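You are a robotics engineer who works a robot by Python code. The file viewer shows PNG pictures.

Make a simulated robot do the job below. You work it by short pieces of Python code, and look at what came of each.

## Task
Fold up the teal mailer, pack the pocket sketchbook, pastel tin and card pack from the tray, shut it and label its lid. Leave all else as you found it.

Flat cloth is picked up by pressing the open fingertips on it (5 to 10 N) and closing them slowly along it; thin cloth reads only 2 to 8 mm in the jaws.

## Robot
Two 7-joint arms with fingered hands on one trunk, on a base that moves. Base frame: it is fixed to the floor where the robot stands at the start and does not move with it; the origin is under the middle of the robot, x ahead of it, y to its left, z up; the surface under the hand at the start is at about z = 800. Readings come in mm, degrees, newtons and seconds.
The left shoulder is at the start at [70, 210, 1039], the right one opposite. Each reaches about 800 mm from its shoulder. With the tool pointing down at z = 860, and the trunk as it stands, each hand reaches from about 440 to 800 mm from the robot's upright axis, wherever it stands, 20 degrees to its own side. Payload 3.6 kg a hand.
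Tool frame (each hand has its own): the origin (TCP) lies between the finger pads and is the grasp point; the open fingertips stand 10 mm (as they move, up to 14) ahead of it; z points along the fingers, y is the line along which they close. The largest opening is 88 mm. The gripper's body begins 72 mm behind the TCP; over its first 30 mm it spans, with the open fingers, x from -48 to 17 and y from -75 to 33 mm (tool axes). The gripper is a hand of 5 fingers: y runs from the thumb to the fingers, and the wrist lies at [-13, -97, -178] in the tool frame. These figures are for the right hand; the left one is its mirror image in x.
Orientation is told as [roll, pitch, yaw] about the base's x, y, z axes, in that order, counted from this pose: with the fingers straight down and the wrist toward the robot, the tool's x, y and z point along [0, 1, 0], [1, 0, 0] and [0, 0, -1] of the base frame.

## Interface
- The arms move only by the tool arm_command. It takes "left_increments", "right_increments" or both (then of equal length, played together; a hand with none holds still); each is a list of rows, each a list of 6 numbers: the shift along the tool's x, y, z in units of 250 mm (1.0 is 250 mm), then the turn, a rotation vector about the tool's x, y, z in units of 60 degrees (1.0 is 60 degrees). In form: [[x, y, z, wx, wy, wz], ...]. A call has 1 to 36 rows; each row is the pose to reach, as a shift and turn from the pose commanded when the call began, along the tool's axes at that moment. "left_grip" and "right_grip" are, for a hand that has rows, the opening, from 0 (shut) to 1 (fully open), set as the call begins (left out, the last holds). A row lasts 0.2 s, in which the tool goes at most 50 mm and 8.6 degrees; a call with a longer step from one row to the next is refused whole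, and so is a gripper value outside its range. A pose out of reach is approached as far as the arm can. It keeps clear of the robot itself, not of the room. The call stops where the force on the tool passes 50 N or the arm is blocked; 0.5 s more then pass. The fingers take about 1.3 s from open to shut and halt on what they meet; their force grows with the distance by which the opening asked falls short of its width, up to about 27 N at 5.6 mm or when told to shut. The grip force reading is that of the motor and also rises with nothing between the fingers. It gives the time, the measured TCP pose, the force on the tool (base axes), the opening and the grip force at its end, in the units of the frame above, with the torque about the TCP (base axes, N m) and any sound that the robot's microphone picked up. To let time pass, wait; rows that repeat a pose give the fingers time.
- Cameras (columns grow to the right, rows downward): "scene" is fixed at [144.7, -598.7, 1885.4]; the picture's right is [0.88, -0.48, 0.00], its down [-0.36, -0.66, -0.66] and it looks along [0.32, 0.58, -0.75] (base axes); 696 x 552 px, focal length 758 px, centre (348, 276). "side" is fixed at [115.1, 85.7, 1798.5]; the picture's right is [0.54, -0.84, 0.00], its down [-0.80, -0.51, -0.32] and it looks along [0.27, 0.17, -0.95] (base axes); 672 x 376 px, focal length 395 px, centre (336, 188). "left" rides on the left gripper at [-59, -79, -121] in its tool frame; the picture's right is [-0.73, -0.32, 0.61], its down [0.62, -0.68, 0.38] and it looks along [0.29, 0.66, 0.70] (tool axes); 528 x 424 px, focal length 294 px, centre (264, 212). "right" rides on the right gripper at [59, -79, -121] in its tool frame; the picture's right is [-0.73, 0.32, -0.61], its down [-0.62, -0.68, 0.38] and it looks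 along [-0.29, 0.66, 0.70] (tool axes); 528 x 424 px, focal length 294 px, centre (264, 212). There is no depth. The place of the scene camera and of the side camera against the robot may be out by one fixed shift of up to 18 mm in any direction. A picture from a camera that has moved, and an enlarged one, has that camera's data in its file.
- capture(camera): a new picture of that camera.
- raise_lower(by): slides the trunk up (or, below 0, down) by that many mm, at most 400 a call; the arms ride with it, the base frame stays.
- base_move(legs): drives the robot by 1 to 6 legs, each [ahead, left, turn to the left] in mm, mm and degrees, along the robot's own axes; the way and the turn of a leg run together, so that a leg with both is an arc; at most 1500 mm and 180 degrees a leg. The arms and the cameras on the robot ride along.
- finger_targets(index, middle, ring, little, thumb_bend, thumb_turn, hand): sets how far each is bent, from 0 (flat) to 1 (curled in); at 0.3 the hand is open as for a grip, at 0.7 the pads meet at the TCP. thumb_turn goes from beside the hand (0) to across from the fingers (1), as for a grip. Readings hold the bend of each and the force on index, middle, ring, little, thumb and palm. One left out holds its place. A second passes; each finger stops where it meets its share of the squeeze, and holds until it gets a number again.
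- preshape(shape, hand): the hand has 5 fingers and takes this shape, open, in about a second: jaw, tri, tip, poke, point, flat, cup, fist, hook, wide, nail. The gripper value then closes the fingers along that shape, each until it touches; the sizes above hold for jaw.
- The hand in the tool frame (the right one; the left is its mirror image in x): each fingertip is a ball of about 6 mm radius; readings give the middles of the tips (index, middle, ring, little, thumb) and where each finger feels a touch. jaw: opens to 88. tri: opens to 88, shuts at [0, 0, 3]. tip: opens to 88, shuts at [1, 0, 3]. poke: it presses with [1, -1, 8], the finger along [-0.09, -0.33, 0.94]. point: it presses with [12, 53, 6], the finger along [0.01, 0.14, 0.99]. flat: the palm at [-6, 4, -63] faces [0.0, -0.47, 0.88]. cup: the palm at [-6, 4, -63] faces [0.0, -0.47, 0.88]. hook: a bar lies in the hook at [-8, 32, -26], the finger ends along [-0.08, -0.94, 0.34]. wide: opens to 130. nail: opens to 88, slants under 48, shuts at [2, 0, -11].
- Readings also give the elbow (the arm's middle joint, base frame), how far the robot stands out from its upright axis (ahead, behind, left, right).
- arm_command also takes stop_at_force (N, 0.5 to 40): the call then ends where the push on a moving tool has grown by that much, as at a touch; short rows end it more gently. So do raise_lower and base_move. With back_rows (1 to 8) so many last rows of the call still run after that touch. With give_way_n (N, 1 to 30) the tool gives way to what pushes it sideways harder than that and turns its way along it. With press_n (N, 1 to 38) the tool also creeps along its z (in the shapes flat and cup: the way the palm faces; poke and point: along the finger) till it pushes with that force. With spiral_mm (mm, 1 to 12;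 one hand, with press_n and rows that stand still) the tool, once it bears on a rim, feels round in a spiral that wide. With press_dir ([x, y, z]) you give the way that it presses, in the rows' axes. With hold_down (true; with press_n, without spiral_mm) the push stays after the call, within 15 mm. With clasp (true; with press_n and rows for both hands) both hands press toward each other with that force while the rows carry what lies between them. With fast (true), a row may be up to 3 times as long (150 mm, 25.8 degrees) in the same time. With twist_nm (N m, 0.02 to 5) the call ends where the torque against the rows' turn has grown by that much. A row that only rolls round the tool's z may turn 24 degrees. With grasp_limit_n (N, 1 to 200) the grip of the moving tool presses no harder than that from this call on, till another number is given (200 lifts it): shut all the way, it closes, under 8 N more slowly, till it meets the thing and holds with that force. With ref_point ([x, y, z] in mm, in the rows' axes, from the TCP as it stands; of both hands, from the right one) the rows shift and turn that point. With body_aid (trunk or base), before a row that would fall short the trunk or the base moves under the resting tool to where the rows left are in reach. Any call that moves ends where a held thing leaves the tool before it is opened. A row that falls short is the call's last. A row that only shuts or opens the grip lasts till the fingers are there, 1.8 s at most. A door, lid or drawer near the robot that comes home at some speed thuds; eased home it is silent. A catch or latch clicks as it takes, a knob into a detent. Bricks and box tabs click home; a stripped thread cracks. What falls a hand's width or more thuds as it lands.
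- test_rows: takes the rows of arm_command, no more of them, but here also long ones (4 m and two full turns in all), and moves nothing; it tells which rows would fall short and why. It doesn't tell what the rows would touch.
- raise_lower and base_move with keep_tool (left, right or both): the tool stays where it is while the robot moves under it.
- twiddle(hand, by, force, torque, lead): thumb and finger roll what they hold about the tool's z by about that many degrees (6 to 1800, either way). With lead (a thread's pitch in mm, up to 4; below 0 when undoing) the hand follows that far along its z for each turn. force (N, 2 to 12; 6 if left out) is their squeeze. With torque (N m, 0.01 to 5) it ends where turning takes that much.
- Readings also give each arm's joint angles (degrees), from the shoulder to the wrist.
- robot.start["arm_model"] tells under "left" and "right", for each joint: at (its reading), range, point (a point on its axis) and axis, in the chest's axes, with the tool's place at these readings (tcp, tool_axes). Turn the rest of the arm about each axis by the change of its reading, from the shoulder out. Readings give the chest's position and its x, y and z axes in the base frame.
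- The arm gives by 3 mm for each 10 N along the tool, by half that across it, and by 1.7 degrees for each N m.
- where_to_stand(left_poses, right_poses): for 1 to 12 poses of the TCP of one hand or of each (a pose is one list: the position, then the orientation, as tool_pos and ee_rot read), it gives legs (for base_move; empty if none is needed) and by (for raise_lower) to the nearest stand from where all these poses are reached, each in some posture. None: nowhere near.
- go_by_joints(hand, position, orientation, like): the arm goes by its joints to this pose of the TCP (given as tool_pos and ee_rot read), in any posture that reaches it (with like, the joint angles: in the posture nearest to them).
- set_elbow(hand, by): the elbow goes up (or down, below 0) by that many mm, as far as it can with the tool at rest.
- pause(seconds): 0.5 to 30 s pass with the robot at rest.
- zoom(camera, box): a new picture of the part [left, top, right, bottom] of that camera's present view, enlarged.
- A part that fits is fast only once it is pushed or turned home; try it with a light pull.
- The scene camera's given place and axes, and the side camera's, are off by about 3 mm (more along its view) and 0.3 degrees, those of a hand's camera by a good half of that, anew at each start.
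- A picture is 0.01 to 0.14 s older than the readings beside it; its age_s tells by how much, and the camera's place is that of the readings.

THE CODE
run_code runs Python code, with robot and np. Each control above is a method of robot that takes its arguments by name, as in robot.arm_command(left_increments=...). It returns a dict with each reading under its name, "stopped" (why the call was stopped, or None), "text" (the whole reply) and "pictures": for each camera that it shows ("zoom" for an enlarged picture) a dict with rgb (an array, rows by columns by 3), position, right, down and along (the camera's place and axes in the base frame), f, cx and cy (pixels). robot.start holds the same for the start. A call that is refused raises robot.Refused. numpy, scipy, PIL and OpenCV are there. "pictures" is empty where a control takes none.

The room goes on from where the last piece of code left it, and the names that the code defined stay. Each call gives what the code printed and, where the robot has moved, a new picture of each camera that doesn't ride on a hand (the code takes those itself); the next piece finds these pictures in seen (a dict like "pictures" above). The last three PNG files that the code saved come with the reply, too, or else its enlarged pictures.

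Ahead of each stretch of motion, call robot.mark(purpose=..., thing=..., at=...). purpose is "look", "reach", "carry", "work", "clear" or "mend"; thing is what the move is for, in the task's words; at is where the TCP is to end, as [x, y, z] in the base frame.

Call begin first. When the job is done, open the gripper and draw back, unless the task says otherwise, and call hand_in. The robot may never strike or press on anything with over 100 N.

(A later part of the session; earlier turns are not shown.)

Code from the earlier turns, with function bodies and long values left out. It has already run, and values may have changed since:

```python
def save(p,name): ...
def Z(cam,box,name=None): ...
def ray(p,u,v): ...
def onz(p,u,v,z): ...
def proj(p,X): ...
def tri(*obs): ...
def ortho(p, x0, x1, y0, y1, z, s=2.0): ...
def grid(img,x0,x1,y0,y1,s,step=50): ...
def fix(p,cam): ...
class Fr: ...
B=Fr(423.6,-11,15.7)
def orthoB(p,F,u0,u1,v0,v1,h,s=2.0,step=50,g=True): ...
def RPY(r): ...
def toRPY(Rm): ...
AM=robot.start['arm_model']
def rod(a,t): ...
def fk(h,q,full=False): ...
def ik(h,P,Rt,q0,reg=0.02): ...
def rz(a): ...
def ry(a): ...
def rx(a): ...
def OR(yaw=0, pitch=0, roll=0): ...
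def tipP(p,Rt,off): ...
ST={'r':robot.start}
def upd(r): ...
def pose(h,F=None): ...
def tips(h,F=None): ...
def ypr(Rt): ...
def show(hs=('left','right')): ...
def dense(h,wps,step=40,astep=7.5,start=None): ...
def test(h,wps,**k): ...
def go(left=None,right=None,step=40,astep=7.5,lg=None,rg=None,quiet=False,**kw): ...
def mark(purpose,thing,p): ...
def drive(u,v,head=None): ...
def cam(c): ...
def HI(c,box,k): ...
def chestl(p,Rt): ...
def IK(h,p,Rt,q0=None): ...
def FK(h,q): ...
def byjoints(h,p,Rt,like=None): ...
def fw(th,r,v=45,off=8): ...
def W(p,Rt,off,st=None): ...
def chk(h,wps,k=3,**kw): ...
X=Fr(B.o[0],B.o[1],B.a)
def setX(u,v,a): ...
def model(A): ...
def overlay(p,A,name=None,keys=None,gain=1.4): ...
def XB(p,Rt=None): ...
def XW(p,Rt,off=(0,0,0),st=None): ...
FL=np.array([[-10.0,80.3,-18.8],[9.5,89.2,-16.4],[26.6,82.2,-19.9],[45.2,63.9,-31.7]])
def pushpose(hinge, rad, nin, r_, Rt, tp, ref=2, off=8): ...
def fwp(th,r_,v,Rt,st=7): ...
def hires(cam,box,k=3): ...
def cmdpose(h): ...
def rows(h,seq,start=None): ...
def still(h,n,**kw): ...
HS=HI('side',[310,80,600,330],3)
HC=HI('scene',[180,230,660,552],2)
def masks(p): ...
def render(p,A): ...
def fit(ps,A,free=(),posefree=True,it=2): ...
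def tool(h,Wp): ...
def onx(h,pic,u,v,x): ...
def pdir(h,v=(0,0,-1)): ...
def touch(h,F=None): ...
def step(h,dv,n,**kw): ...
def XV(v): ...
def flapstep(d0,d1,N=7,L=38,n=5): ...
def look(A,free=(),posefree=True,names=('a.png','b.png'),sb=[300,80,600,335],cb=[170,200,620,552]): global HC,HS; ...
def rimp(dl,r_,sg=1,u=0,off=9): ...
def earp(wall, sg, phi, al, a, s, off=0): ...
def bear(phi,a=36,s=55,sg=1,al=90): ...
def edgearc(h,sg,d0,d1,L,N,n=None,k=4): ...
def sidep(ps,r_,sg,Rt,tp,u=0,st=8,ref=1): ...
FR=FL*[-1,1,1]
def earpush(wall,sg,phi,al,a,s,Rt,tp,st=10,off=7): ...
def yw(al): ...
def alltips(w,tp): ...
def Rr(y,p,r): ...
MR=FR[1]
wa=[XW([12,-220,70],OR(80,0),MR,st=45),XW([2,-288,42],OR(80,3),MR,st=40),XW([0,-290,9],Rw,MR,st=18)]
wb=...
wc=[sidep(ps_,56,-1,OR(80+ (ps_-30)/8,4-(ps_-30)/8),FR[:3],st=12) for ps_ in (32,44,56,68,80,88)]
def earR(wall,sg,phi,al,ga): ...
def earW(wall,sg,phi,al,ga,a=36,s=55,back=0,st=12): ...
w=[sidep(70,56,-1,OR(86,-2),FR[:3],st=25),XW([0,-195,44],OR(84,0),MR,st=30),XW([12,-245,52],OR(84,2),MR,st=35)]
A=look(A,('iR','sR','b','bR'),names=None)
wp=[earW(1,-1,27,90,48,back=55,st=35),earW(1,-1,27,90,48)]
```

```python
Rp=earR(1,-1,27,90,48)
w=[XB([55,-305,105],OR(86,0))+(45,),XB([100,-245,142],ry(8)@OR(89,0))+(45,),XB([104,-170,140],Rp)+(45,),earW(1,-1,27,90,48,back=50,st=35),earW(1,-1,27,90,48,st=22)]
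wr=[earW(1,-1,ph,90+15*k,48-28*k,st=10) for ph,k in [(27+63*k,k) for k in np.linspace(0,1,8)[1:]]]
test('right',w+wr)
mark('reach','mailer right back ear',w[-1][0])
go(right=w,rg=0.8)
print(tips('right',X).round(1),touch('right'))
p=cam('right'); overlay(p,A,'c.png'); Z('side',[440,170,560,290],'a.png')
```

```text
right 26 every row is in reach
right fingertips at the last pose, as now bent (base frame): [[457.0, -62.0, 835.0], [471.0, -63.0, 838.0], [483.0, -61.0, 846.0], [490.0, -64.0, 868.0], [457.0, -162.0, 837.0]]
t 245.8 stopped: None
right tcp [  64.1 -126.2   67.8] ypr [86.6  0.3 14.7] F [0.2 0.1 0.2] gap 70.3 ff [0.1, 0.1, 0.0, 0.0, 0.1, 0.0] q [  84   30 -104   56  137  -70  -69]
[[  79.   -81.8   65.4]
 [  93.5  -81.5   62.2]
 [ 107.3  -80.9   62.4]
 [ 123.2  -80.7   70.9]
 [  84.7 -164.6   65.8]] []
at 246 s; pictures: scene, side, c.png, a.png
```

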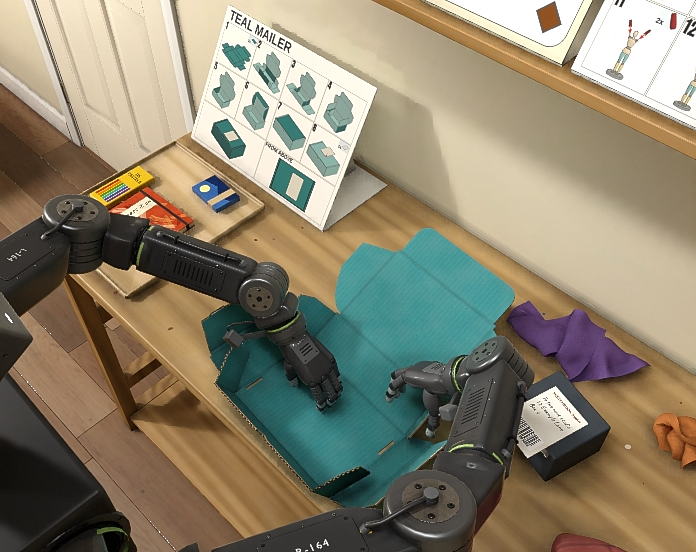

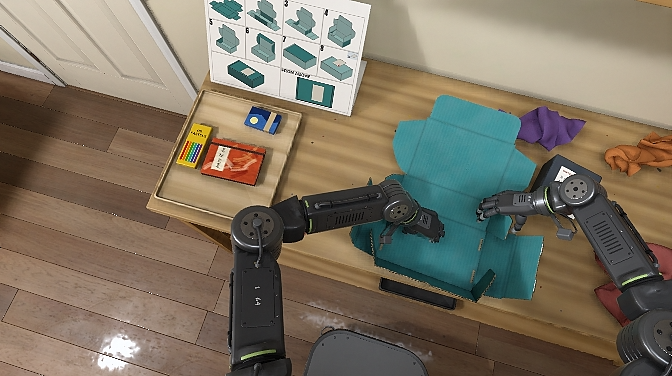

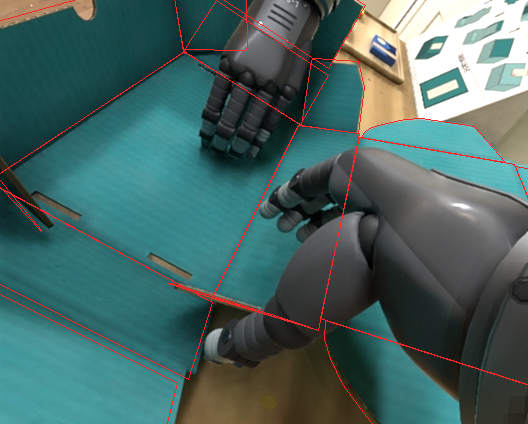

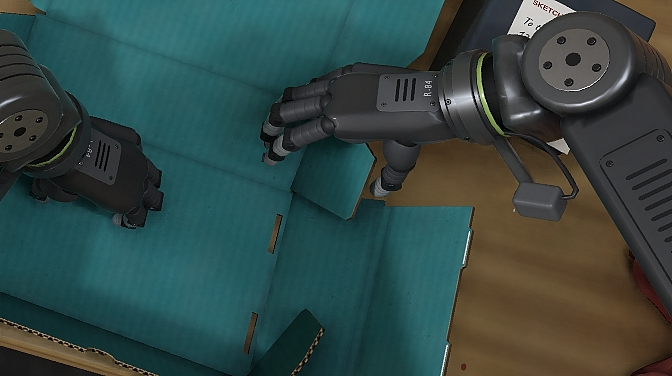

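```python
still('right',1,right_grip=0,grasp_limit_n=14)
print(tips('right',X).round(1),touch('right'))
mark('work','mailer back wall',wr[-1][0])
if ST['r']['right_finger_gap']<8:
    go(right=wr[:4])
    print(tips('right',X).round(1),touch('right'))
    A['b']=63;A['bR']=98
    A=look(A,('b','lid'),names=None,sb=[300,40,600,335],cb=[170,130,620,552])
    overlay(HC,A,'a.png'); overlay(HS,A,'b.png')
```

```text
t 249.1 stopped: None
right tcp [  64.5 -126.4   68.5] ypr [87.   0.1 14.7] F [ 1.   1.7 -0.5] gap 0.8 ff [4.4, 2.9, 3.1, 3.1, 11.8, 0.0] q [  84   30 -104   56  137  -70  -70]
[[  80.7 -121.2   67.8]
 [  94.2 -119.4   63. ]
 [ 107.2 -119.2   61.1]
 [ 122.7 -119.5   68.7]
 [  84.8 -131.8   66.7]] [[81.6, -124.7, 67.8], [94.7, -123.3, 63.0], [108.4, -122.0, 61.1], [123.0, -122.1, 68.0], [85.3, -128.1, 66.1]]
t 251.2 stopped: None
right tcp [  27.9 -114.7   60.7] ypr [79.2  3.9 -5.6] F [2.6 2.9 3.2] gap 0.1 ff [2.9, 3.3, 3.0, 6.7, 12.4, 0.0] q [  97   42 -120   95  114  -34  -44]
[[  43.7 -111.7   57.9]
 [  57.8 -112.7   59.1]
 [  71.6 -113.    63.1]
 [  83.3 -114.6   72.8]
 [  47.8 -122.3   59.5]] [[42.9, -115.8, 58.6], [57.6, -116.8, 58.6], [71.6, -117.6, 62.9], [83.2, -116.9, 72.7], [48.2, -118.6, 59.1]]
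uva [-13.6   0.8  -3.5] {'f': 66.4, 'lL': 1.9, 'bL': 62.0, 'iL': 47.0, 'sL': 36.0, 'fL': 70.0, 'b': 57.7, 'lid': 0.3, 'fR': 70.0, 'bR': 98.0, 'iR': 22.1, 'sR': 43.0} 17212
at 251 s; pictures: scene, side, a.png, b.png
```

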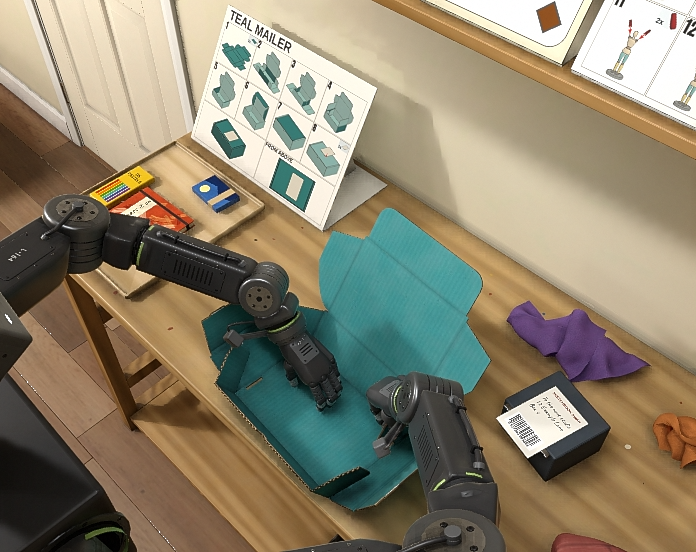

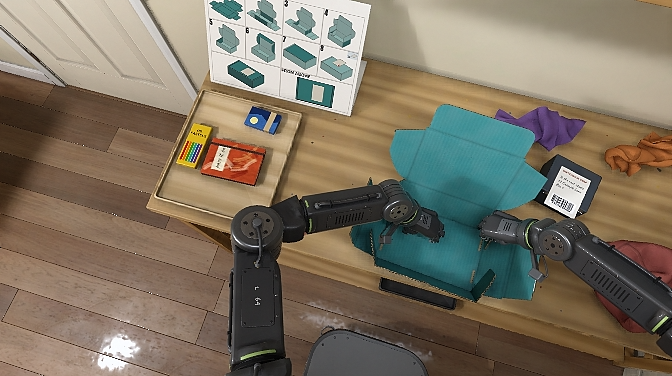

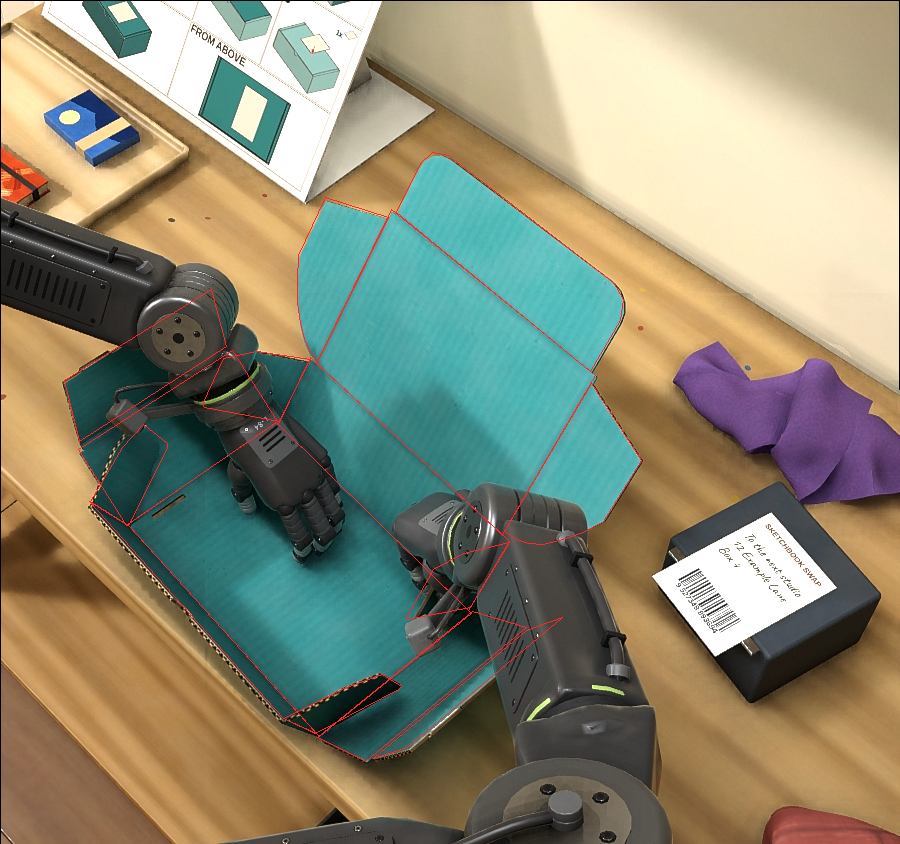

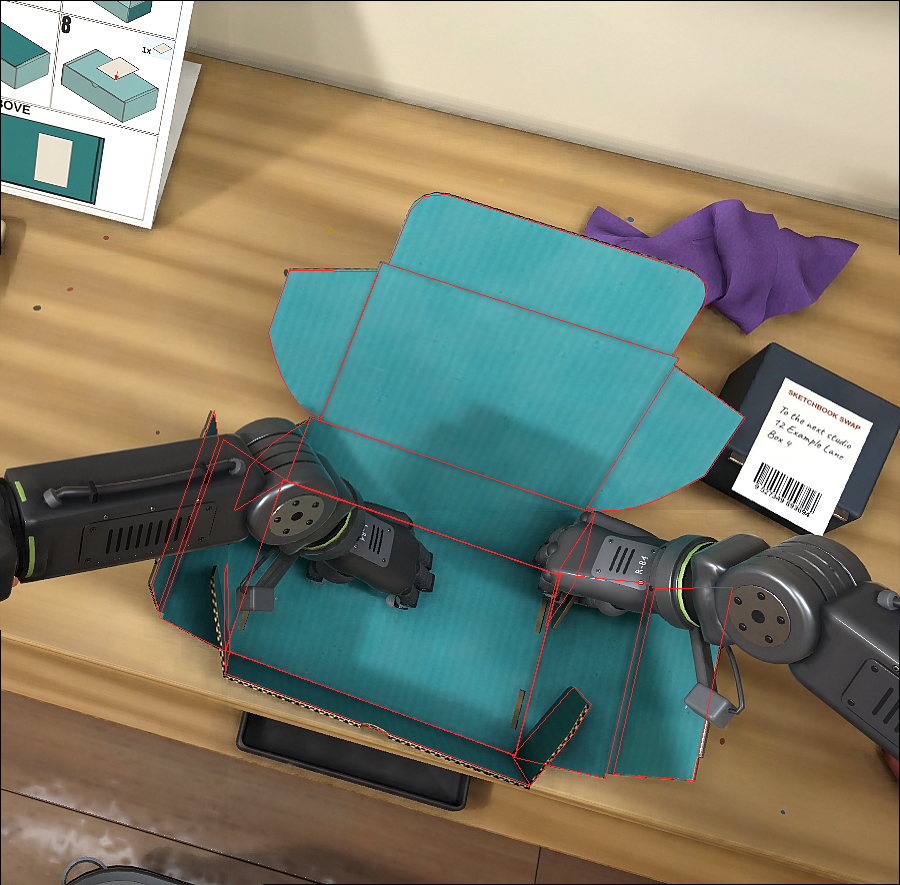

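```python
wr2=[earW(1,-1,ph,al,ga,a=a_,s=56,st=9) for ph,al,ga,a_ in ((69,101,33,32),(79,103,30,31),(88,105,27,30))]
r=go(right=wr2,stop_at_force=14)
print(tips('right',X).round(1),touch('right')); show(('left',))
A['b']=86;A['bR']=105;A['bL']=80
A=look(A,('b','lid','sL','iL','f'),names=None,sb=[300,40,600,335],cb=[170,130,620,552])
overlay(HC,A,'a.png'); overlay(HS,A,'b.png'); save(cam('right'),'c.png')
```

```text
t 253.2 stopped: None
right tcp [   5.3 -106.3   39.1] ypr [ 71.5   1.1 -25. ] F [0.5 5.6 9.7] gap 0.6 ff [2.9, 3.5, 4.0, 6.4, 12.4, 0.1] q [  90   49 -118  115   40  -31   15]
[[  22.5 -102.8   35.1]
 [  34.9 -105.5   40. ]
 [  46.3 -108.    49.2]
 [  54.1 -109.3   63.9]
 [  23.3 -115.1   37.4]] [[20.6, -107.7, 34.9], [33.8, -108.4, 40.1], [45.5, -111.2, 49.6], [53.2, -112.9, 64.3], [25.1, -110.3, 37.8]]
t 253.2 stopped: None
left tcp [-1.8 37.1 11.7] ypr [-88.2  -0.2   0.4] F [ 1.5  0.1 32. ] gap 50.7 ff [10.8, 4.1, 0.1, 0.1, 16.5, 0.0] q [ 72  31 -94  88 100 -45 -42]
uva [-13.8   1.   -3.6] {'f': 66.2, 'lL': 1.9, 'bL': 80.0, 'iL': 51.1, 'sL': 9.0, 'fL': 70.0, 'b': 85.8, 'lid': 0.9, 'fR': 70.0, 'bR': 105.0, 'iR': 22.1, 'sR': 43.0} 16764
at 253 s; pictures: scene, side, a.png, b.png, c.png
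```

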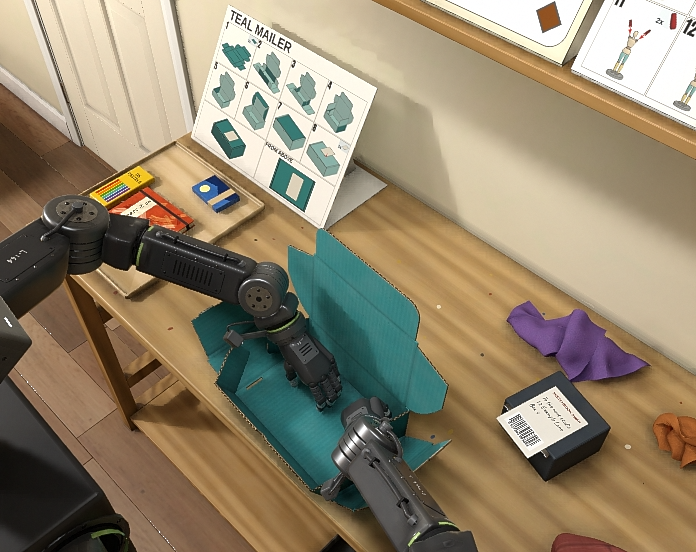

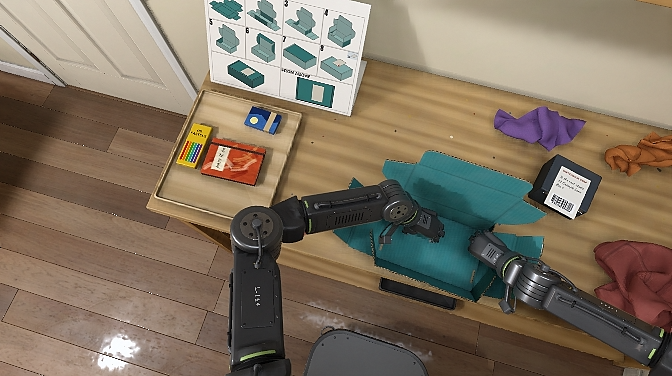

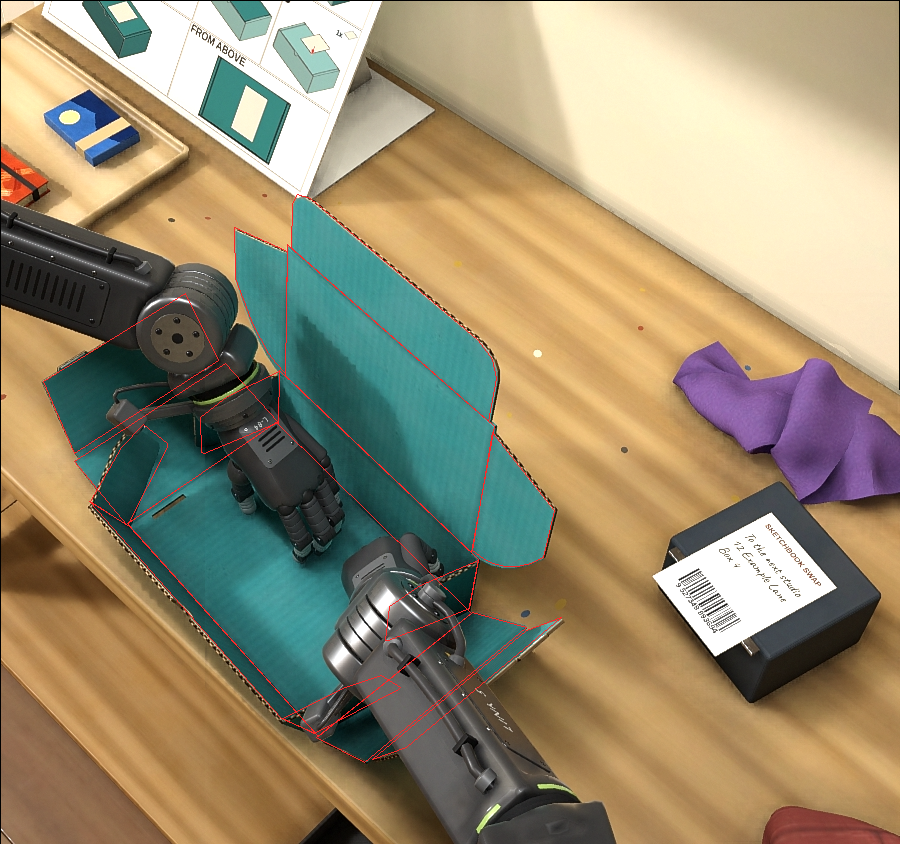

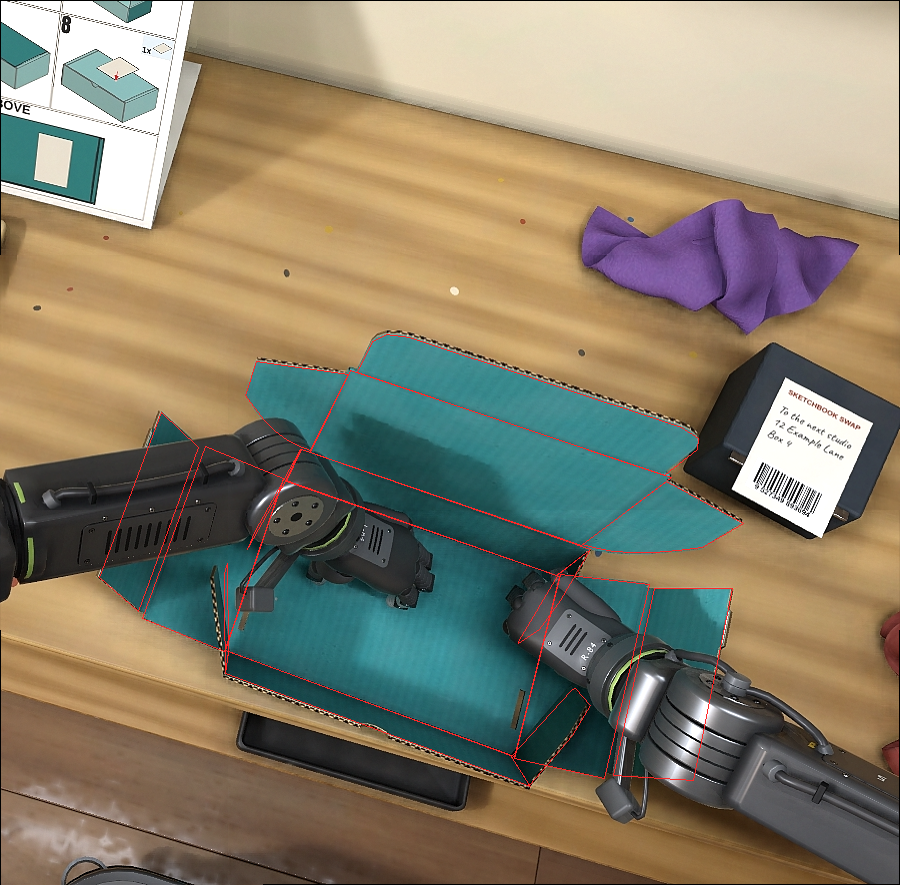

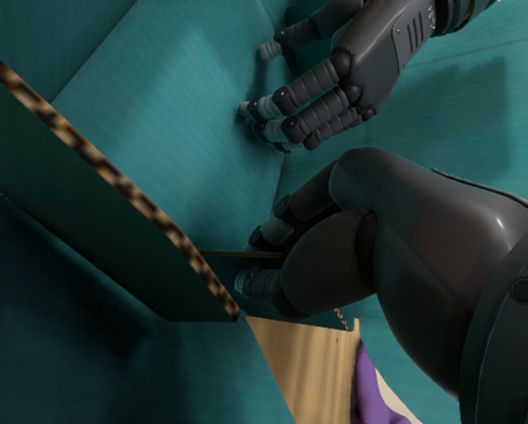

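```python
ML=FL[1]; Rf=OR(10,-27)
fin=XW([56,143,75],Rf,ML); pre=XW([34,140,93],Rf,ML)
wl=[XB([4,48,70],OR(-82,0))+(30,),XB([-12,75,125],OR(-55,-4))+(40,),XB([-45,110,125],OR(-15,-14))+(40,)]
test('left',wl); test('left',wl+[pre,fin]); chk('left',wl+[pre,fin],k=2)
print(X.l(B.w(fin[0])))
p=cam('left'); overlay(p,A,'c.png')
```

```text
left 12 every row is in reach
left fingertips at the last pose, as now bent (base frame): [[373.0, 79.0, 927.0], [373.0, 93.0, 926.0], [375.0, 107.0, 930.0], [375.0, 120.0, 940.0], [311.0, 86.0, 912.0]]
left 17 left hand would fall short: row 14, 15, 16, 17 (row 14: joint 6 at its end (1 is at the shoulder); short by 4.0 mm and 1.0 degrees; another posture of the arm reaches the last pose; with body_aid the robot looks for a place from which the rows are in reach)
left fingertips at the last pose, as now bent (base frame): [[400.0, 110.0, 829.0], [394.0, 123.0, 828.0], [389.0, 136.0, 832.0], [382.0, 147.0, 842.0], [345.0, 93.0, 800.0]]
[-4. 43. 41.] [ 75.  33. -93.  91.  99. -47. -39.] 0.0
[-10.  56.  84.] [ 79.  39. -93. 100.  94. -46. -23.] 0.0
[-18.  70. 111.] [ 80.  45. -91. 110.  81. -45.   0.] 0.0
[-26.  83. 125.] [ 78.  50. -87. 119.  63. -48.  24.] 0.0
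[-37.  95. 125.] [ 72.  53. -84. 128.  45. -55.  46.] 0.0
[-47. 107. 125.] [ 69.  54. -85. 135.  30. -65.  65.] 0.0
[-49. 115. 103.] [ 66.  51. -91. 137.  12. -76.  82.] 0.0
[-44. 119.  60.] [ 17.  34. -52. 132. -17. -81.  60.] 0.0
[-20. 123.  20.] [  8.  25. -45. 121. -30. -72.  60.] 0.0
[-13.28834701 121.13604216  19.89154043]
at 253 s; pictures: scene, side, c.png
```

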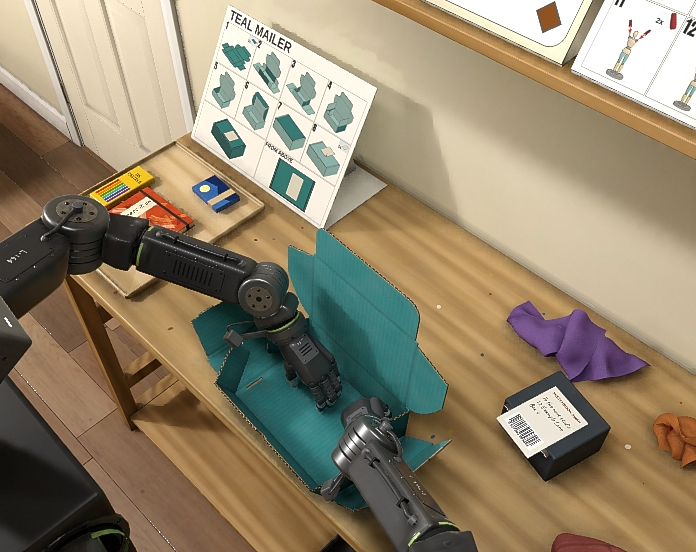

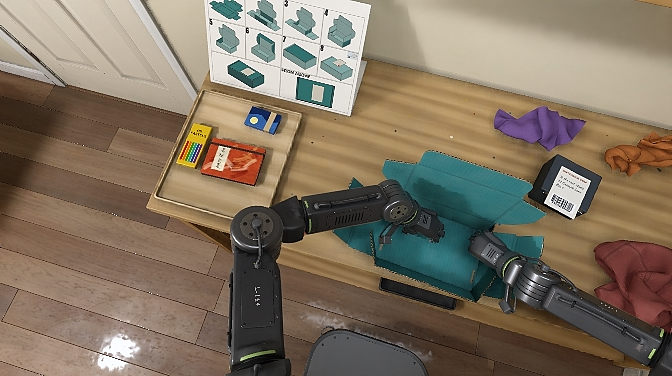

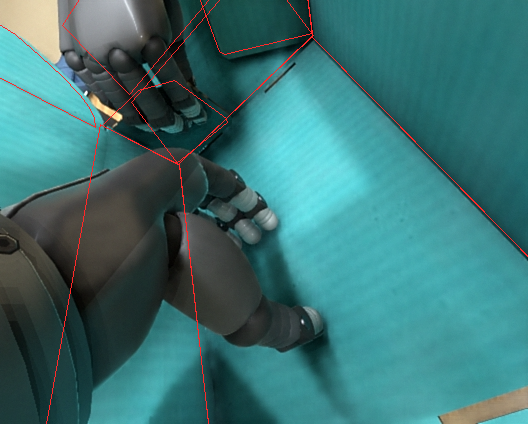

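```python
am=robot.start['arm_model']['left']; 
print([ (j['range']) for j in am['joints']] if 'joints' in am else am)
print(B.l(np.array(ST['r']['left_elbow'])).round())
```

```text
{'at': [91.91, 64.65, -76.5, 118.75, 68.15, -80.89, 54.22], 'range': [[-66.0, 170.0], [-23.0, 147.0], [-147.0, 147.0], [2.0, 144.0], [-164.0, 164.0], [-81.0, 81.0], [-172.0, 172.0]], 'point': [[67.2, 142.2, 0.3], [67.2, 210.2, 0.4], [106.6, 293.3, 1.8], [223.8, 475.3, 12.8], [298.8, 418.0, 37.9], [409.0, 259.6, 82.4], [442.3, 259.6, 38.6]], 'axis': [[0.0, -1.0, -0.0001], [-0.036, -0.0001, 0.9994], [-0.4279, -0.9037, -0.0155], [0.2458, -0.0998, -0.9642], [-0.5567, 0.7998, -0.2247], [-0.645, -0.5866, -0.4897], [-0.605, 0.0005, 0.7962]], 'slides': [False, False, False, False, False, False, False], 'tcp': [506.6, 246.8, -95.1], 'tool_axes': [[-0.0015, 1.0, -0.0018], [1.0, 0.0015, 0.004], [0.004, -0.0018, -1.0]]}
[-160.  360.  268.]
at 253 s; pictures: none, as the robot has not moved
```

```python
def postures(h,w,n=40,seed=0):
    rng=np.random.default_rng(seed); lo,hi=np.array(AM[h]['range']).T; out=[]
    for i in range(n):
        q0=lo+(hi-lo)*(0.15+0.7*rng.random(7)); 
        q,e,a=ik(h,*chestl(w[0],w[1]),q0,reg=0.05)
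        if e<1 and a<1 and abs(q[4])<130 and abs(q[6])<130:
            el=FK(h,q)[2][3]; out.append((round(el[2]),el.round().tolist(),q.round().tolist()))
    out.sort(); last=None
    for o in out:
        if last is None or abs(o[0]-last)>12: print(o[1],o[2]); last=o[0]
for nm,w in (('fin',fin),('pre',pre),('w3',wl[2]),('w2',wl[1])):
    print(nm); postures('left',w,60)
```

```text
fin
[-445.0, 222.0, 46.0] [-8.0, 1.0, -23.0, 121.0, -33.0, -57.0, 32.0]
[-469.0, 139.0, 60.0] [-13.0, -15.0, -13.0, 121.0, -30.0, -47.0, 12.0]
[-473.0, 102.0, 74.0] [-15.0, -23.0, -8.0, 121.0, -27.0, -43.0, 1.0]
[-348.0, 356.0, 87.0] [13.0, 29.0, -51.0, 121.0, -28.0, -75.0, 66.0]
[-330.0, 370.0, 100.0] [18.0, 32.0, -57.0, 121.0, -26.0, -78.0, 71.0]
[-308.0, 383.0, 118.0] [25.0, 35.0, -64.0, 121.0, -24.0, -81.0, 77.0]
pre
[-458.0, 227.0, 46.0] [-10.0, 3.0, -25.0, 127.0, -34.0, -60.0, 31.0]
[-484.0, 153.0, 59.0] [-16.0, -12.0, -17.0, 127.0, -32.0, -52.0, 14.0]
[-491.0, 107.0, 76.0] [-18.0, -22.0, -12.0, 127.0, -29.0, -46.0, 3.0]
[-346.0, 367.0, 93.0] [14.0, 32.0, -54.0, 127.0, -28.0, -81.0, 66.0]
w3
[-284.0, 420.0, 164.0] [33.0, 43.0, -47.0, 137.0, 21.0, -81.0, 48.0]
[-273.0, 432.0, 188.0] [39.0, 46.0, -54.0, 138.0, 22.0, -79.0, 53.0]
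[-264.0, 441.0, 209.0] [45.0, 49.0, -61.0, 138.0, 23.0, -77.0, 58.0]
[-255.0, 449.0, 233.0] [53.0, 51.0, -69.0, 138.0, 23.0, -75.0, 63.0]
[-247.0, 453.0, 256.0] [60.0, 53.0, -77.0, 137.0, 24.0, -73.0, 68.0]
[-238.0, 456.0, 283.0] [69.0, 53.0, -87.0, 137.0, 24.0, -71.0, 74.0]
[-234.0, 456.0, 296.0] [74.0, 53.0, -92.0, 138.0, 24.0, -70.0, 76.0]
[-228.0, 455.0, 316.0] [80.0, 53.0, -99.0, 137.0, 24.0, -68.0, 80.0]
[-221.0, 451.0, 339.0] [88.0, 52.0, -107.0, 137.0, 23.0, -66.0, 85.0]
[-217.0, 448.0, 355.0] [93.0, 51.0, -112.0, 137.0, 23.0, -65.0, 89.0]
[-200.0, 413.0, 435.0] [-66.0, 139.0, 45.0, 137.0, 20.0, -58.0, 108.0]
[-194.0, 381.0, 476.0] [-58.0, 147.0, 35.0, 137.0, 17.0, -54.0, 120.0]
w2
[-240.0, 367.0, 156.0] [39.0, 30.0, -37.0, 115.0, 58.0, -81.0, -5.0]
[-236.0, 381.0, 172.0] [42.0, 34.0, -42.0, 115.0, 61.0, -77.0, -2.0]
[-230.0, 397.0, 194.0] [47.0, 38.0, -48.0, 115.0, 63.0, -72.0, 0.0]
[-224.0, 411.0, 218.0] [53.0, 41.0, -56.0, 115.0, 66.0, -67.0, 3.0]
[-218.0, 423.0, 249.0] [61.0, 45.0, -66.0, 115.0, 69.0, -60.0, 6.0]
[-215.0, 427.0, 266.0] [66.0, 46.0, -72.0, 115.0, 70.0, -57.0, 8.0]
[-211.0, 431.0, 283.0] [71.0, 47.0, -78.0, 115.0, 71.0, -53.0, 9.0]
[-208.0, 433.0, 306.0] [77.0, 47.0, -86.0, 115.0, 73.0, -48.0, 11.0]
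[-204.0, 433.0, 330.0] [84.0, 47.0, -94.0, 115.0, 74.0, -44.0, 13.0]
[-197.0, 426.0, 377.0] [98.0, 45.0, -111.0, 115.0, 77.0, -34.0, 17.0]
[-191.0, 399.0, 440.0] [-66.0, 142.0, 49.0, 115.0, 80.0, -20.0, 24.0]
[-189.0, 354.0, 494.0] [125.0, 27.0, -147.0, 115.0, 68.0, -5.0, 45.0]
at 253 s; pictures: none, as the robot has not moved
```

```python
def best(h,w,dz=0,du=0,n=25):
    rng=np.random.default_rng(1); lo,hi=np.array(AM[h]['range']).T; out=[]; mid=(lo+hi)/2
    p=w[0]+np.array([du,0,dz])
    for i in range(n):
        q0=np.array([rng.uniform(0,100),rng.uniform(20,70),rng.uniform(-110,-40),100,rng.uniform(-30,120),-50,rng.uniform(-70,70)])
        q,e,a=ik(h,*chestl(p,w[1]),q0,reg=0.05)
        if e<1 and a<1 and q[5]<10 and q[0]>-20:
            el=FK(h,q)[2][3]-[du,0,dz]; out.append((round(el[2]),q.round().astype(int).tolist()))
    out.sort(); return [out[i] for i in sorted({0,len(out)//2,len(out)-1})] if out else None
cur=pose('right')
poses={'Lflat':('left',fin),'Lpre':('left',pre),'Lthumb':('left',XW([48,143,76],OR(12,-7),ML)),'Rhold':('right',cur),'Rroll0':('right',XB([0,-245,85],OR(85,-35))),'Rroll1':('right',XB([0,-105,68],OR(88,-38))),'Rroll2':('right',XB([0,-121,45],OR(90,0)))}
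for dz in (0,80,140):
    print('dz',dz)
    for k,(h,w) in poses.items(): print(' ',k,best(h,w,dz))
```

```text
dz 0
  Lflat [(45, [-7, 4, -25, 121, -33, -58, 34]), (101, [19, 32, -57, 121, -26, -78, 71]), (123, [26, 36, -66, 121, -23, -81, 78])]
  Lpre [(46, [-9, 5, -27, 127, -34, -62, 34]), (92, [14, 32, -54, 127, -28, -81, 66]), (93, [14, 32, -54, 127, -28, -81, 67])]
  Lthumb [(68, [-3, -21, -12, 126, -29, -81, 4]), (346, [91, 34, -121, 126, 29, -81, 117]), (347, [92, 33, -122, 126, 29, -81, 118])]
  Rhold [(181, [37, 45, -53, 114, 46, -57, -24]), (234, [54, 51, -74, 114, 47, -47, -12]), (390, [103, 41, -136, 114, 26, -23, 39])]
  Rroll0 [(163, [18, 48, -11, 84, 120, -81, -80]), (181, [20, 53, -18, 84, 126, -77, -83]), (264, [45, 68, -63, 84, 153, -63, -100])]
  Rroll1 [(107, [19, 29, -14, 90, 103, -76, -72]), (138, [24, 39, -27, 90, 115, -66, -76]), (206, [41, 52, -58, 90, 140, -51, -89])]
  Rroll2 [(178, [40, 40, -43, 98, 82, -77, -48]), (216, [49, 46, -58, 98, 90, -67, -47]), (284, [71, 51, -88, 98, 104, -52, -50])]
dz 80
  Lflat [(-33, [-2, -3, -22, 131, -29, -71, 20]), (-19, [8, 16, -35, 131, -25, -81, 41]), (-19, [9, 16, -35, 131, -25, -81, 41])]
  Lpre [(-34, [-1, 1, -27, 136, -30, -78, 23]), (-32, [2, 7, -30, 137, -29, -81, 30]), (-32, [2, 7, -30, 137, -29, -81, 30])]
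  Lthumb [(331, [105, 35, -119, 131, 43, -81, 115]), (332, [106, 35, -119, 131, 43, -81, 115]), (332, [106, 35, -119, 131, 43, -81, 115])]
  Rhold [(126, [45, 46, -49, 119, 54, -68, -21]), (185, [62, 53, -70, 119, 57, -57, -13]), (266, [90, 54, -103, 120, 58, -42, 0])]
  Rroll0 [(110, [23, 53, -9, 91, 123, -81, -70]), (125, [24, 56, -14, 91, 127, -78, -72]), (223, [58, 73, -68, 91, 155, -63, -91])]
  Rroll1 [(44, [24, 31, -11, 99, 104, -78, -59]), (83, [29, 43, -25, 99, 116, -66, -64]), (164, [49, 57, -59, 99, 140, -50, -78])]
  Rroll2 [(139, [50, 44, -45, 103, 89, -81, -40]), (167, [57, 48, -56, 103, 95, -74, -41]), (238, [79, 53, -85, 103, 108, -59, -44])]
dz 140
  Lflat [(-83, [5, -10, -21, 136, -29, -81, 10]), (365, [125, 16, -144, 136, 29, -81, 144]), (365, [125, 17, -144, 136, 29, -81, 144])]
  Lpre [(-73, [1, -19, -21, 141, -33, -81, 1]), (393, [130, 14, -144, 141, 33, -81, 148]), (393, [131, 13, -144, 141, 33, -81, 148])]
  Lthumb [(311, [114, 37, -115, 133, 54, -81, 110]), (311, [114, 37, -115, 133, 54, -81, 110]), (312, [115, 37, -116, 133, 54, -81, 110])]
  Rhold [(92, [53, 46, -46, 121, 60, -75, -19]), (146, [67, 52, -65, 121, 65, -64, -13]), (207, [88, 55, -89, 121, 68, -52, -7])]
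  Rroll0 [(76, [29, 56, -10, 94, 126, -81, -62]), (86, [30, 59, -14, 94, 129, -79, -64]), (182, [66, 75, -68, 94, 155, -65, -82])]
  Rroll1 [(-1, [30, 31, -9, 102, 104, -81, -50]), (43, [35, 44, -24, 102, 116, -67, -55]), (131, [57, 60, -59, 102, 141, -50, -70])]
  Rroll2 [(126, [62, 47, -52, 104, 98, -81, -36]), (133, [64, 48, -54, 104, 99, -79, -36]), (202, [86, 53, -83, 104, 112, -65, -40])]
at 253 s; pictures: none, as the robot has not moved
```

```python
wA=XB([-8,70,125],OR(-70,-4)); 
qA,e,a=IK('left',*wA); print(qA.round(),e)
hi_=XW([22,140,125],Rf,ML)
qB,e,a=ik('left',*chestl(*hi_),np.array([-8,8,-30,128,-33,-62,35.]),reg=0.05); print(qB.round(),e,a,X.l(B.w(hi_[0])))
for t in np.linspace(0,1,9):
    q=qA+(qB-qA)*t; p,Rt,pts=FK('left',q)
    tp=np.array([X.l(B.w(p+Rt@np.array(o))) for o in ([0,0,0],ML,[0,-50,1],[-59,-79,-121])]).round()
    print(round(t,2),tp.tolist(),pts[3].round())
for y,pt,z,u in ((-55,-25,125,-15),(-40,-30,120,-25),(-20,-35,110,-35),(-30,-40,110,-30),(0,-35,90,-45)):
    print(y,pt); postures('left',XB([u,105,z],OR(y,pt)),50)
```

```text
[ 82.  45. -91. 107.  93. -46. -16.] 0.005304795678686449
[ -8.   5. -28. 133. -33. -69.  31.] 0.012087234715511534 0.004640786776507002 [-47.28834701 118.13604216  69.89154043]
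0.0 [[-8.0, 70.0, 125.0], [31.0, -9.0, 148.0], [-25.0, 117.0, 121.0], [-93.0, 132.0, 240.0]] [-196.  423.  320.]
0.12 [[-26.0, 29.0, 97.0], [7.0, -52.0, 121.0], [-40.0, 77.0, 92.0], [-115.0, 94.0, 207.0]] [-191.  402.  274.]
0.25 [[-39.0, -9.0, 83.0], [-8.0, -90.0, 112.0], [-53.0, 38.0, 76.0], [-137.0, 59.0, 184.0]] [-197.  380.  225.]
0.38 [[-45.0, -40.0, 82.0], [-11.0, -115.0, 120.0], [-62.0, 6.0, 70.0], [-155.0, 28.0, 170.0]] [-215.  358.  177.]
0.5 [[-44.0, -56.0, 90.0], [-1.0, -121.0, 137.0], [-66.0, -14.0, 73.0], [-168.0, 3.0, 165.0]] [-245.  335.  133.]
0.62 [[-35.0, -49.0, 100.0], [18.0, -100.0, 154.0], [-65.0, -16.0, 77.0], [-172.0, -11.0, 165.0]] [-285.  311.   96.]
0.75 [[-26.0, -17.0, 102.0], [37.0, -46.0, 161.0], [-63.0, 6.0, 77.0], [-169.0, -11.0, 164.0]] [-334.  288.   68.]
0.88 [[-26.0, 41.0, 92.0], [44.0, 37.0, 150.0], [-68.0, 49.0, 66.0], [-163.0, 5.0, 157.0]] [-388.  265.   51.]
1.0 [[-47.0, 118.0, 70.0], [22.0, 140.0, 125.0], [-91.0, 111.0, 46.0], [-160.0, 38.0, 142.0]] [-446.  241.   46.]
-55 -25
[-325.0, 356.0, 95.0] [16.0, 26.0, -13.0, 119.0, 64.0, -70.0, -26.0]
[-323.0, 378.0, 108.0] [18.0, 31.0, -17.0, 119.0, 66.0, -65.0, -23.0]
[-318.0, 402.0, 127.0] [20.0, 37.0, -22.0, 119.0, 68.0, -59.0, -21.0]
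[-311.0, 430.0, 156.0] [25.0, 44.0, -30.0, 119.0, 71.0, -51.0, -17.0]
[-298.0, 460.0, 204.0] [36.0, 53.0, -46.0, 119.0, 73.0, -39.0, -12.0]
[-288.0, 473.0, 237.0] [46.0, 58.0, -59.0, 119.0, 74.0, -32.0, -8.0]
[-281.0, 479.0, 260.0] [55.0, 60.0, -69.0, 119.0, 75.0, -27.0, -5.0]
[-272.0, 482.0, 291.0] [68.0, 62.0, -85.0, 119.0, 74.0, -21.0, -0.0]
[-253.0, 478.0, 347.0] [91.0, 60.0, -113.0, 119.0, 65.0, -9.0, 16.0]
[-243.0, 469.0, 377.0] [102.0, 56.0, -127.0, 119.0, 21.0, -4.0, 63.0]
[-219.0, 433.0, 440.0] [-62.0, 135.0, 31.0, 119.0, 106.0, 15.0, -12.0]
-40 -30
[-382.0, 272.0, 53.0] [4.0, 9.0, -3.0, 129.0, 44.0, -72.0, -26.0]
[-375.0, 341.0, 73.0] [5.0, 23.0, -11.0, 129.0, 46.0, -61.0, -14.0]
[-369.0, 372.0, 89.0] [7.0, 30.0, -16.0, 129.0, 46.0, -56.0, -8.0]
[-352.0, 423.0, 130.0] [13.0, 42.0, -26.0, 129.0, 44.0, -46.0, 5.0]
[-337.0, 451.0, 165.0] [20.0, 50.0, -36.0, 129.0, 40.0, -39.0, 15.0]
[-331.0, 459.0, 178.0] [23.0, 53.0, -41.0, 129.0, 38.0, -37.0, 20.0]
[-315.0, 476.0, 216.0] [35.0, 59.0, -55.0, 129.0, 31.0, -32.0, 33.0]
[-308.0, 481.0, 233.0] [41.0, 61.0, -62.0, 129.0, 27.0, -30.0, 39.0]
[-298.0, 486.0, 254.0] [50.0, 63.0, -73.0, 129.0, 21.0, -28.0, 48.0]
[-291.0, 488.0, 270.0] [57.0, 63.0, -81.0, 129.0, 17.0, -27.0, 55.0]
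[-273.0, 487.0, 309.0] [76.0, 63.0, -102.0, 129.0, 2.0, -26.0, 75.0]
[-265.0, 484.0, 328.0] [85.0, 62.0, -112.0, 129.0, -5.0, -26.0, 85.0]
[-221.0, 442.0, 421.0] [-66.0, 133.0, 32.0, 129.0, -34.0, -34.0, 130.0]
-20 -35
[-450.0, 225.0, 46.0] [-9.0, 1.0, -8.0, 136.0, 17.0, -58.0, -15.0]
[-454.0, 130.0, 61.0] [-10.0, -18.0, 0.0, 136.0, 21.0, -64.0, -36.0]
[-407.0, 363.0, 78.0] [-1.0, 29.0, -24.0, 136.0, 6.0, -51.0, 22.0]
[-379.0, 409.0, 111.0] [7.0, 40.0, -34.0, 136.0, -0.0, -51.0, 39.0]
[-361.0, 429.0, 132.0] [12.0, 45.0, -41.0, 136.0, -4.0, -51.0, 48.0]
[-338.0, 449.0, 162.0] [21.0, 51.0, -51.0, 136.0, -8.0, -52.0, 59.0]
[-307.0, 466.0, 204.0] [36.0, 56.0, -69.0, 136.0, -12.0, -54.0, 72.0]
[-296.0, 469.0, 220.0] [43.0, 57.0, -76.0, 136.0, -14.0, -54.0, 77.0]
[-282.0, 471.0, 241.0] [53.0, 58.0, -86.0, 136.0, -16.0, -56.0, 84.0]
[-263.0, 470.0, 269.0] [65.0, 58.0, -100.0, 136.0, -17.0, -58.0, 91.0]
-30 -40
[-445.0, 200.0, 47.0] [-8.0, -5.0, 2.0, 132.0, 40.0, -60.0, -37.0]
[-410.0, 389.0, 93.0] [-1.0, 34.0, -21.0, 132.0, 23.0, -37.0, 10.0]
[-399.0, 409.0, 108.0] [1.0, 39.0, -25.0, 132.0, 18.0, -35.0, 19.0]
[-388.0, 427.0, 124.0] [4.0, 44.0, -30.0, 132.0, 12.0, -33.0, 29.0]
[-378.0, 439.0, 137.0] [7.0, 47.0, -34.0, 132.0, 7.0, -32.0, 36.0]
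[-367.0, 452.0, 153.0] [12.0, 51.0, -40.0, 132.0, 2.0, -32.0, 45.0]
[-354.0, 463.0, 172.0] [17.0, 54.0, -47.0, 132.0, -4.0, -32.0, 55.0]
[-336.0, 474.0, 197.0] [26.0, 58.0, -58.0, 132.0, -12.0, -33.0, 67.0]
[-326.0, 479.0, 212.0] [32.0, 60.0, -65.0, 132.0, -16.0, -34.0, 74.0]
[-314.0, 483.0, 229.0] [40.0, 61.0, -74.0, 132.0, -20.0, -35.0, 81.0]
[-305.0, 484.0, 242.0] [47.0, 62.0, -81.0, 132.0, -24.0, -37.0, 86.0]
[-295.0, 485.0, 256.0] [54.0, 62.0, -89.0, 132.0, -26.0, -38.0, 92.0]
0 -35
[-473.0, 234.0, 48.0] [-13.0, 4.0, -24.0, 136.0, -25.0, -54.0, 20.0]
[-414.0, 331.0, 64.0] [-1.0, 23.0, -37.0, 136.0, -29.0, -65.0, 45.0]
[-506.0, 103.0, 81.0] [-22.0, -22.0, -12.0, 136.0, -11.0, -45.0, -16.0]
[-357.0, 385.0, 100.0] [12.0, 35.0, -52.0, 136.0, -29.0, -73.0, 61.0]
[-341.0, 396.0, 113.0] [17.0, 38.0, -57.0, 136.0, -29.0, -76.0, 65.0]
[-316.0, 409.0, 133.0] [25.0, 41.0, -65.0, 136.0, -28.0, -79.0, 72.0]
[-302.0, 415.0, 147.0] [30.0, 43.0, -70.0, 136.0, -27.0, -81.0, 75.0]
at 253 s; pictures: none, as the robot has not moved
```

```python
still('right',1,right_grip=0,grasp_limit_n=24)
wl=[XB([4,48,65],OR(-82,-2))+(28,),XB([-14,80,115],OR(-58,-18))+(40,),XB([-35,108,112],OR(-38,-30))+(40,)]
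mark('reach','mailer left ears',fin[0])
go(left=wl)
upd(robot.preshape(shape='flat',hand='left'))
el=B.l(np.array(ST['r']['left_elbow'])); print(el.round())
upd(robot.set_elbow(hand='left',by=float(75-el[2])))
print(B.l(np.array(ST['r']['left_elbow'])).round()); show(('left','right'))
pL,RL=pose('left',X); print(((tips('left',X)-pL)@RL).round(1))
A['bL']=62
A=look(A,('b','lid','sL','iL','f','bL','fL'),names=None,sb=[300,40,600,335],cb=[170,130,620,552])
overlay(HC,A,'a.png'); overlay(HS,A,'b.png'); p=cam('left'); overlay(p,A,'c.png')
test('left',[XW([22,140,125],Rf,ML),pre,fin])
```

```text
t 254.0 stopped: None
right tcp [   5.1 -105.7   38.7] ypr [ 71.6   1.2 -25. ] F [1.6 5.4 9.2] gap 0.0 ff [8.1, 7.2, 4.8, 5.6, 21.2, 0.0] q [  90   49 -118  115   40  -31   15]
t 257.4 stopped: None
left tcp [-42.7 110.9 108.7] ypr [-41.7 -29.6   0. ] F [-0.   0.9  0.2] gap 53.1 ff [0.0, 0.1, 0.0, 0.1, 0.0, 0.1] q [ 41  63 -67 132  16 -31  50]
[-309.  489.  239.]
[-389.  367.   84.]
t 260.1 stopped: None
left tcp [-42.3 110.3 108.4] ypr [-41.7 -29.6  -0.1] F [-0.  -0.4  0. ] gap 80.4 ff [0.0, 0.1, 0.0, 0.1, 0.0, 0.1] q [  2  28 -14 132  42 -56  -9]
right tcp [   5.5 -107.6   35.1] ypr [ 71.1   0.9 -24.4] F [0.2 0.6 5.8] gap 0.0 ff [11.9, 5.9, 2.3, 2.4, 21.3, 0.0] q [  89   49 -118  114   39  -30   16]
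[[ -9.6  80.8 -20. ]
 [  8.8  89.7 -16.3]
 [ 27.4  81.9 -20.3]
 [ 46.4  62.5 -30.3]
 [-33.1  48.4 -39.2]]
uva [-6.1 -3.6 -8. ] {'f': 66.9, 'lL': 1.9, 'bL': 75.0, 'iL': 46.7, 'sL': 4.1, 'fL': 75.6, 'b': 86.4, 'lid': 3.5, 'fR': 70.0, 'bR': 105.0, 'iR': 22.1, 'sR': 43.0} 16251
left 8 every row is in reach
left fingertips at the last pose, as now bent (base frame): [[432.0, 118.0, 875.0], [434.0, 140.0, 875.0], [420.0, 153.0, 876.0], [393.0, 163.0, 876.0], [407.0, 82.0, 877.0]]
at 260 s; pictures: scene, side, a.png, b.png, c.png
```

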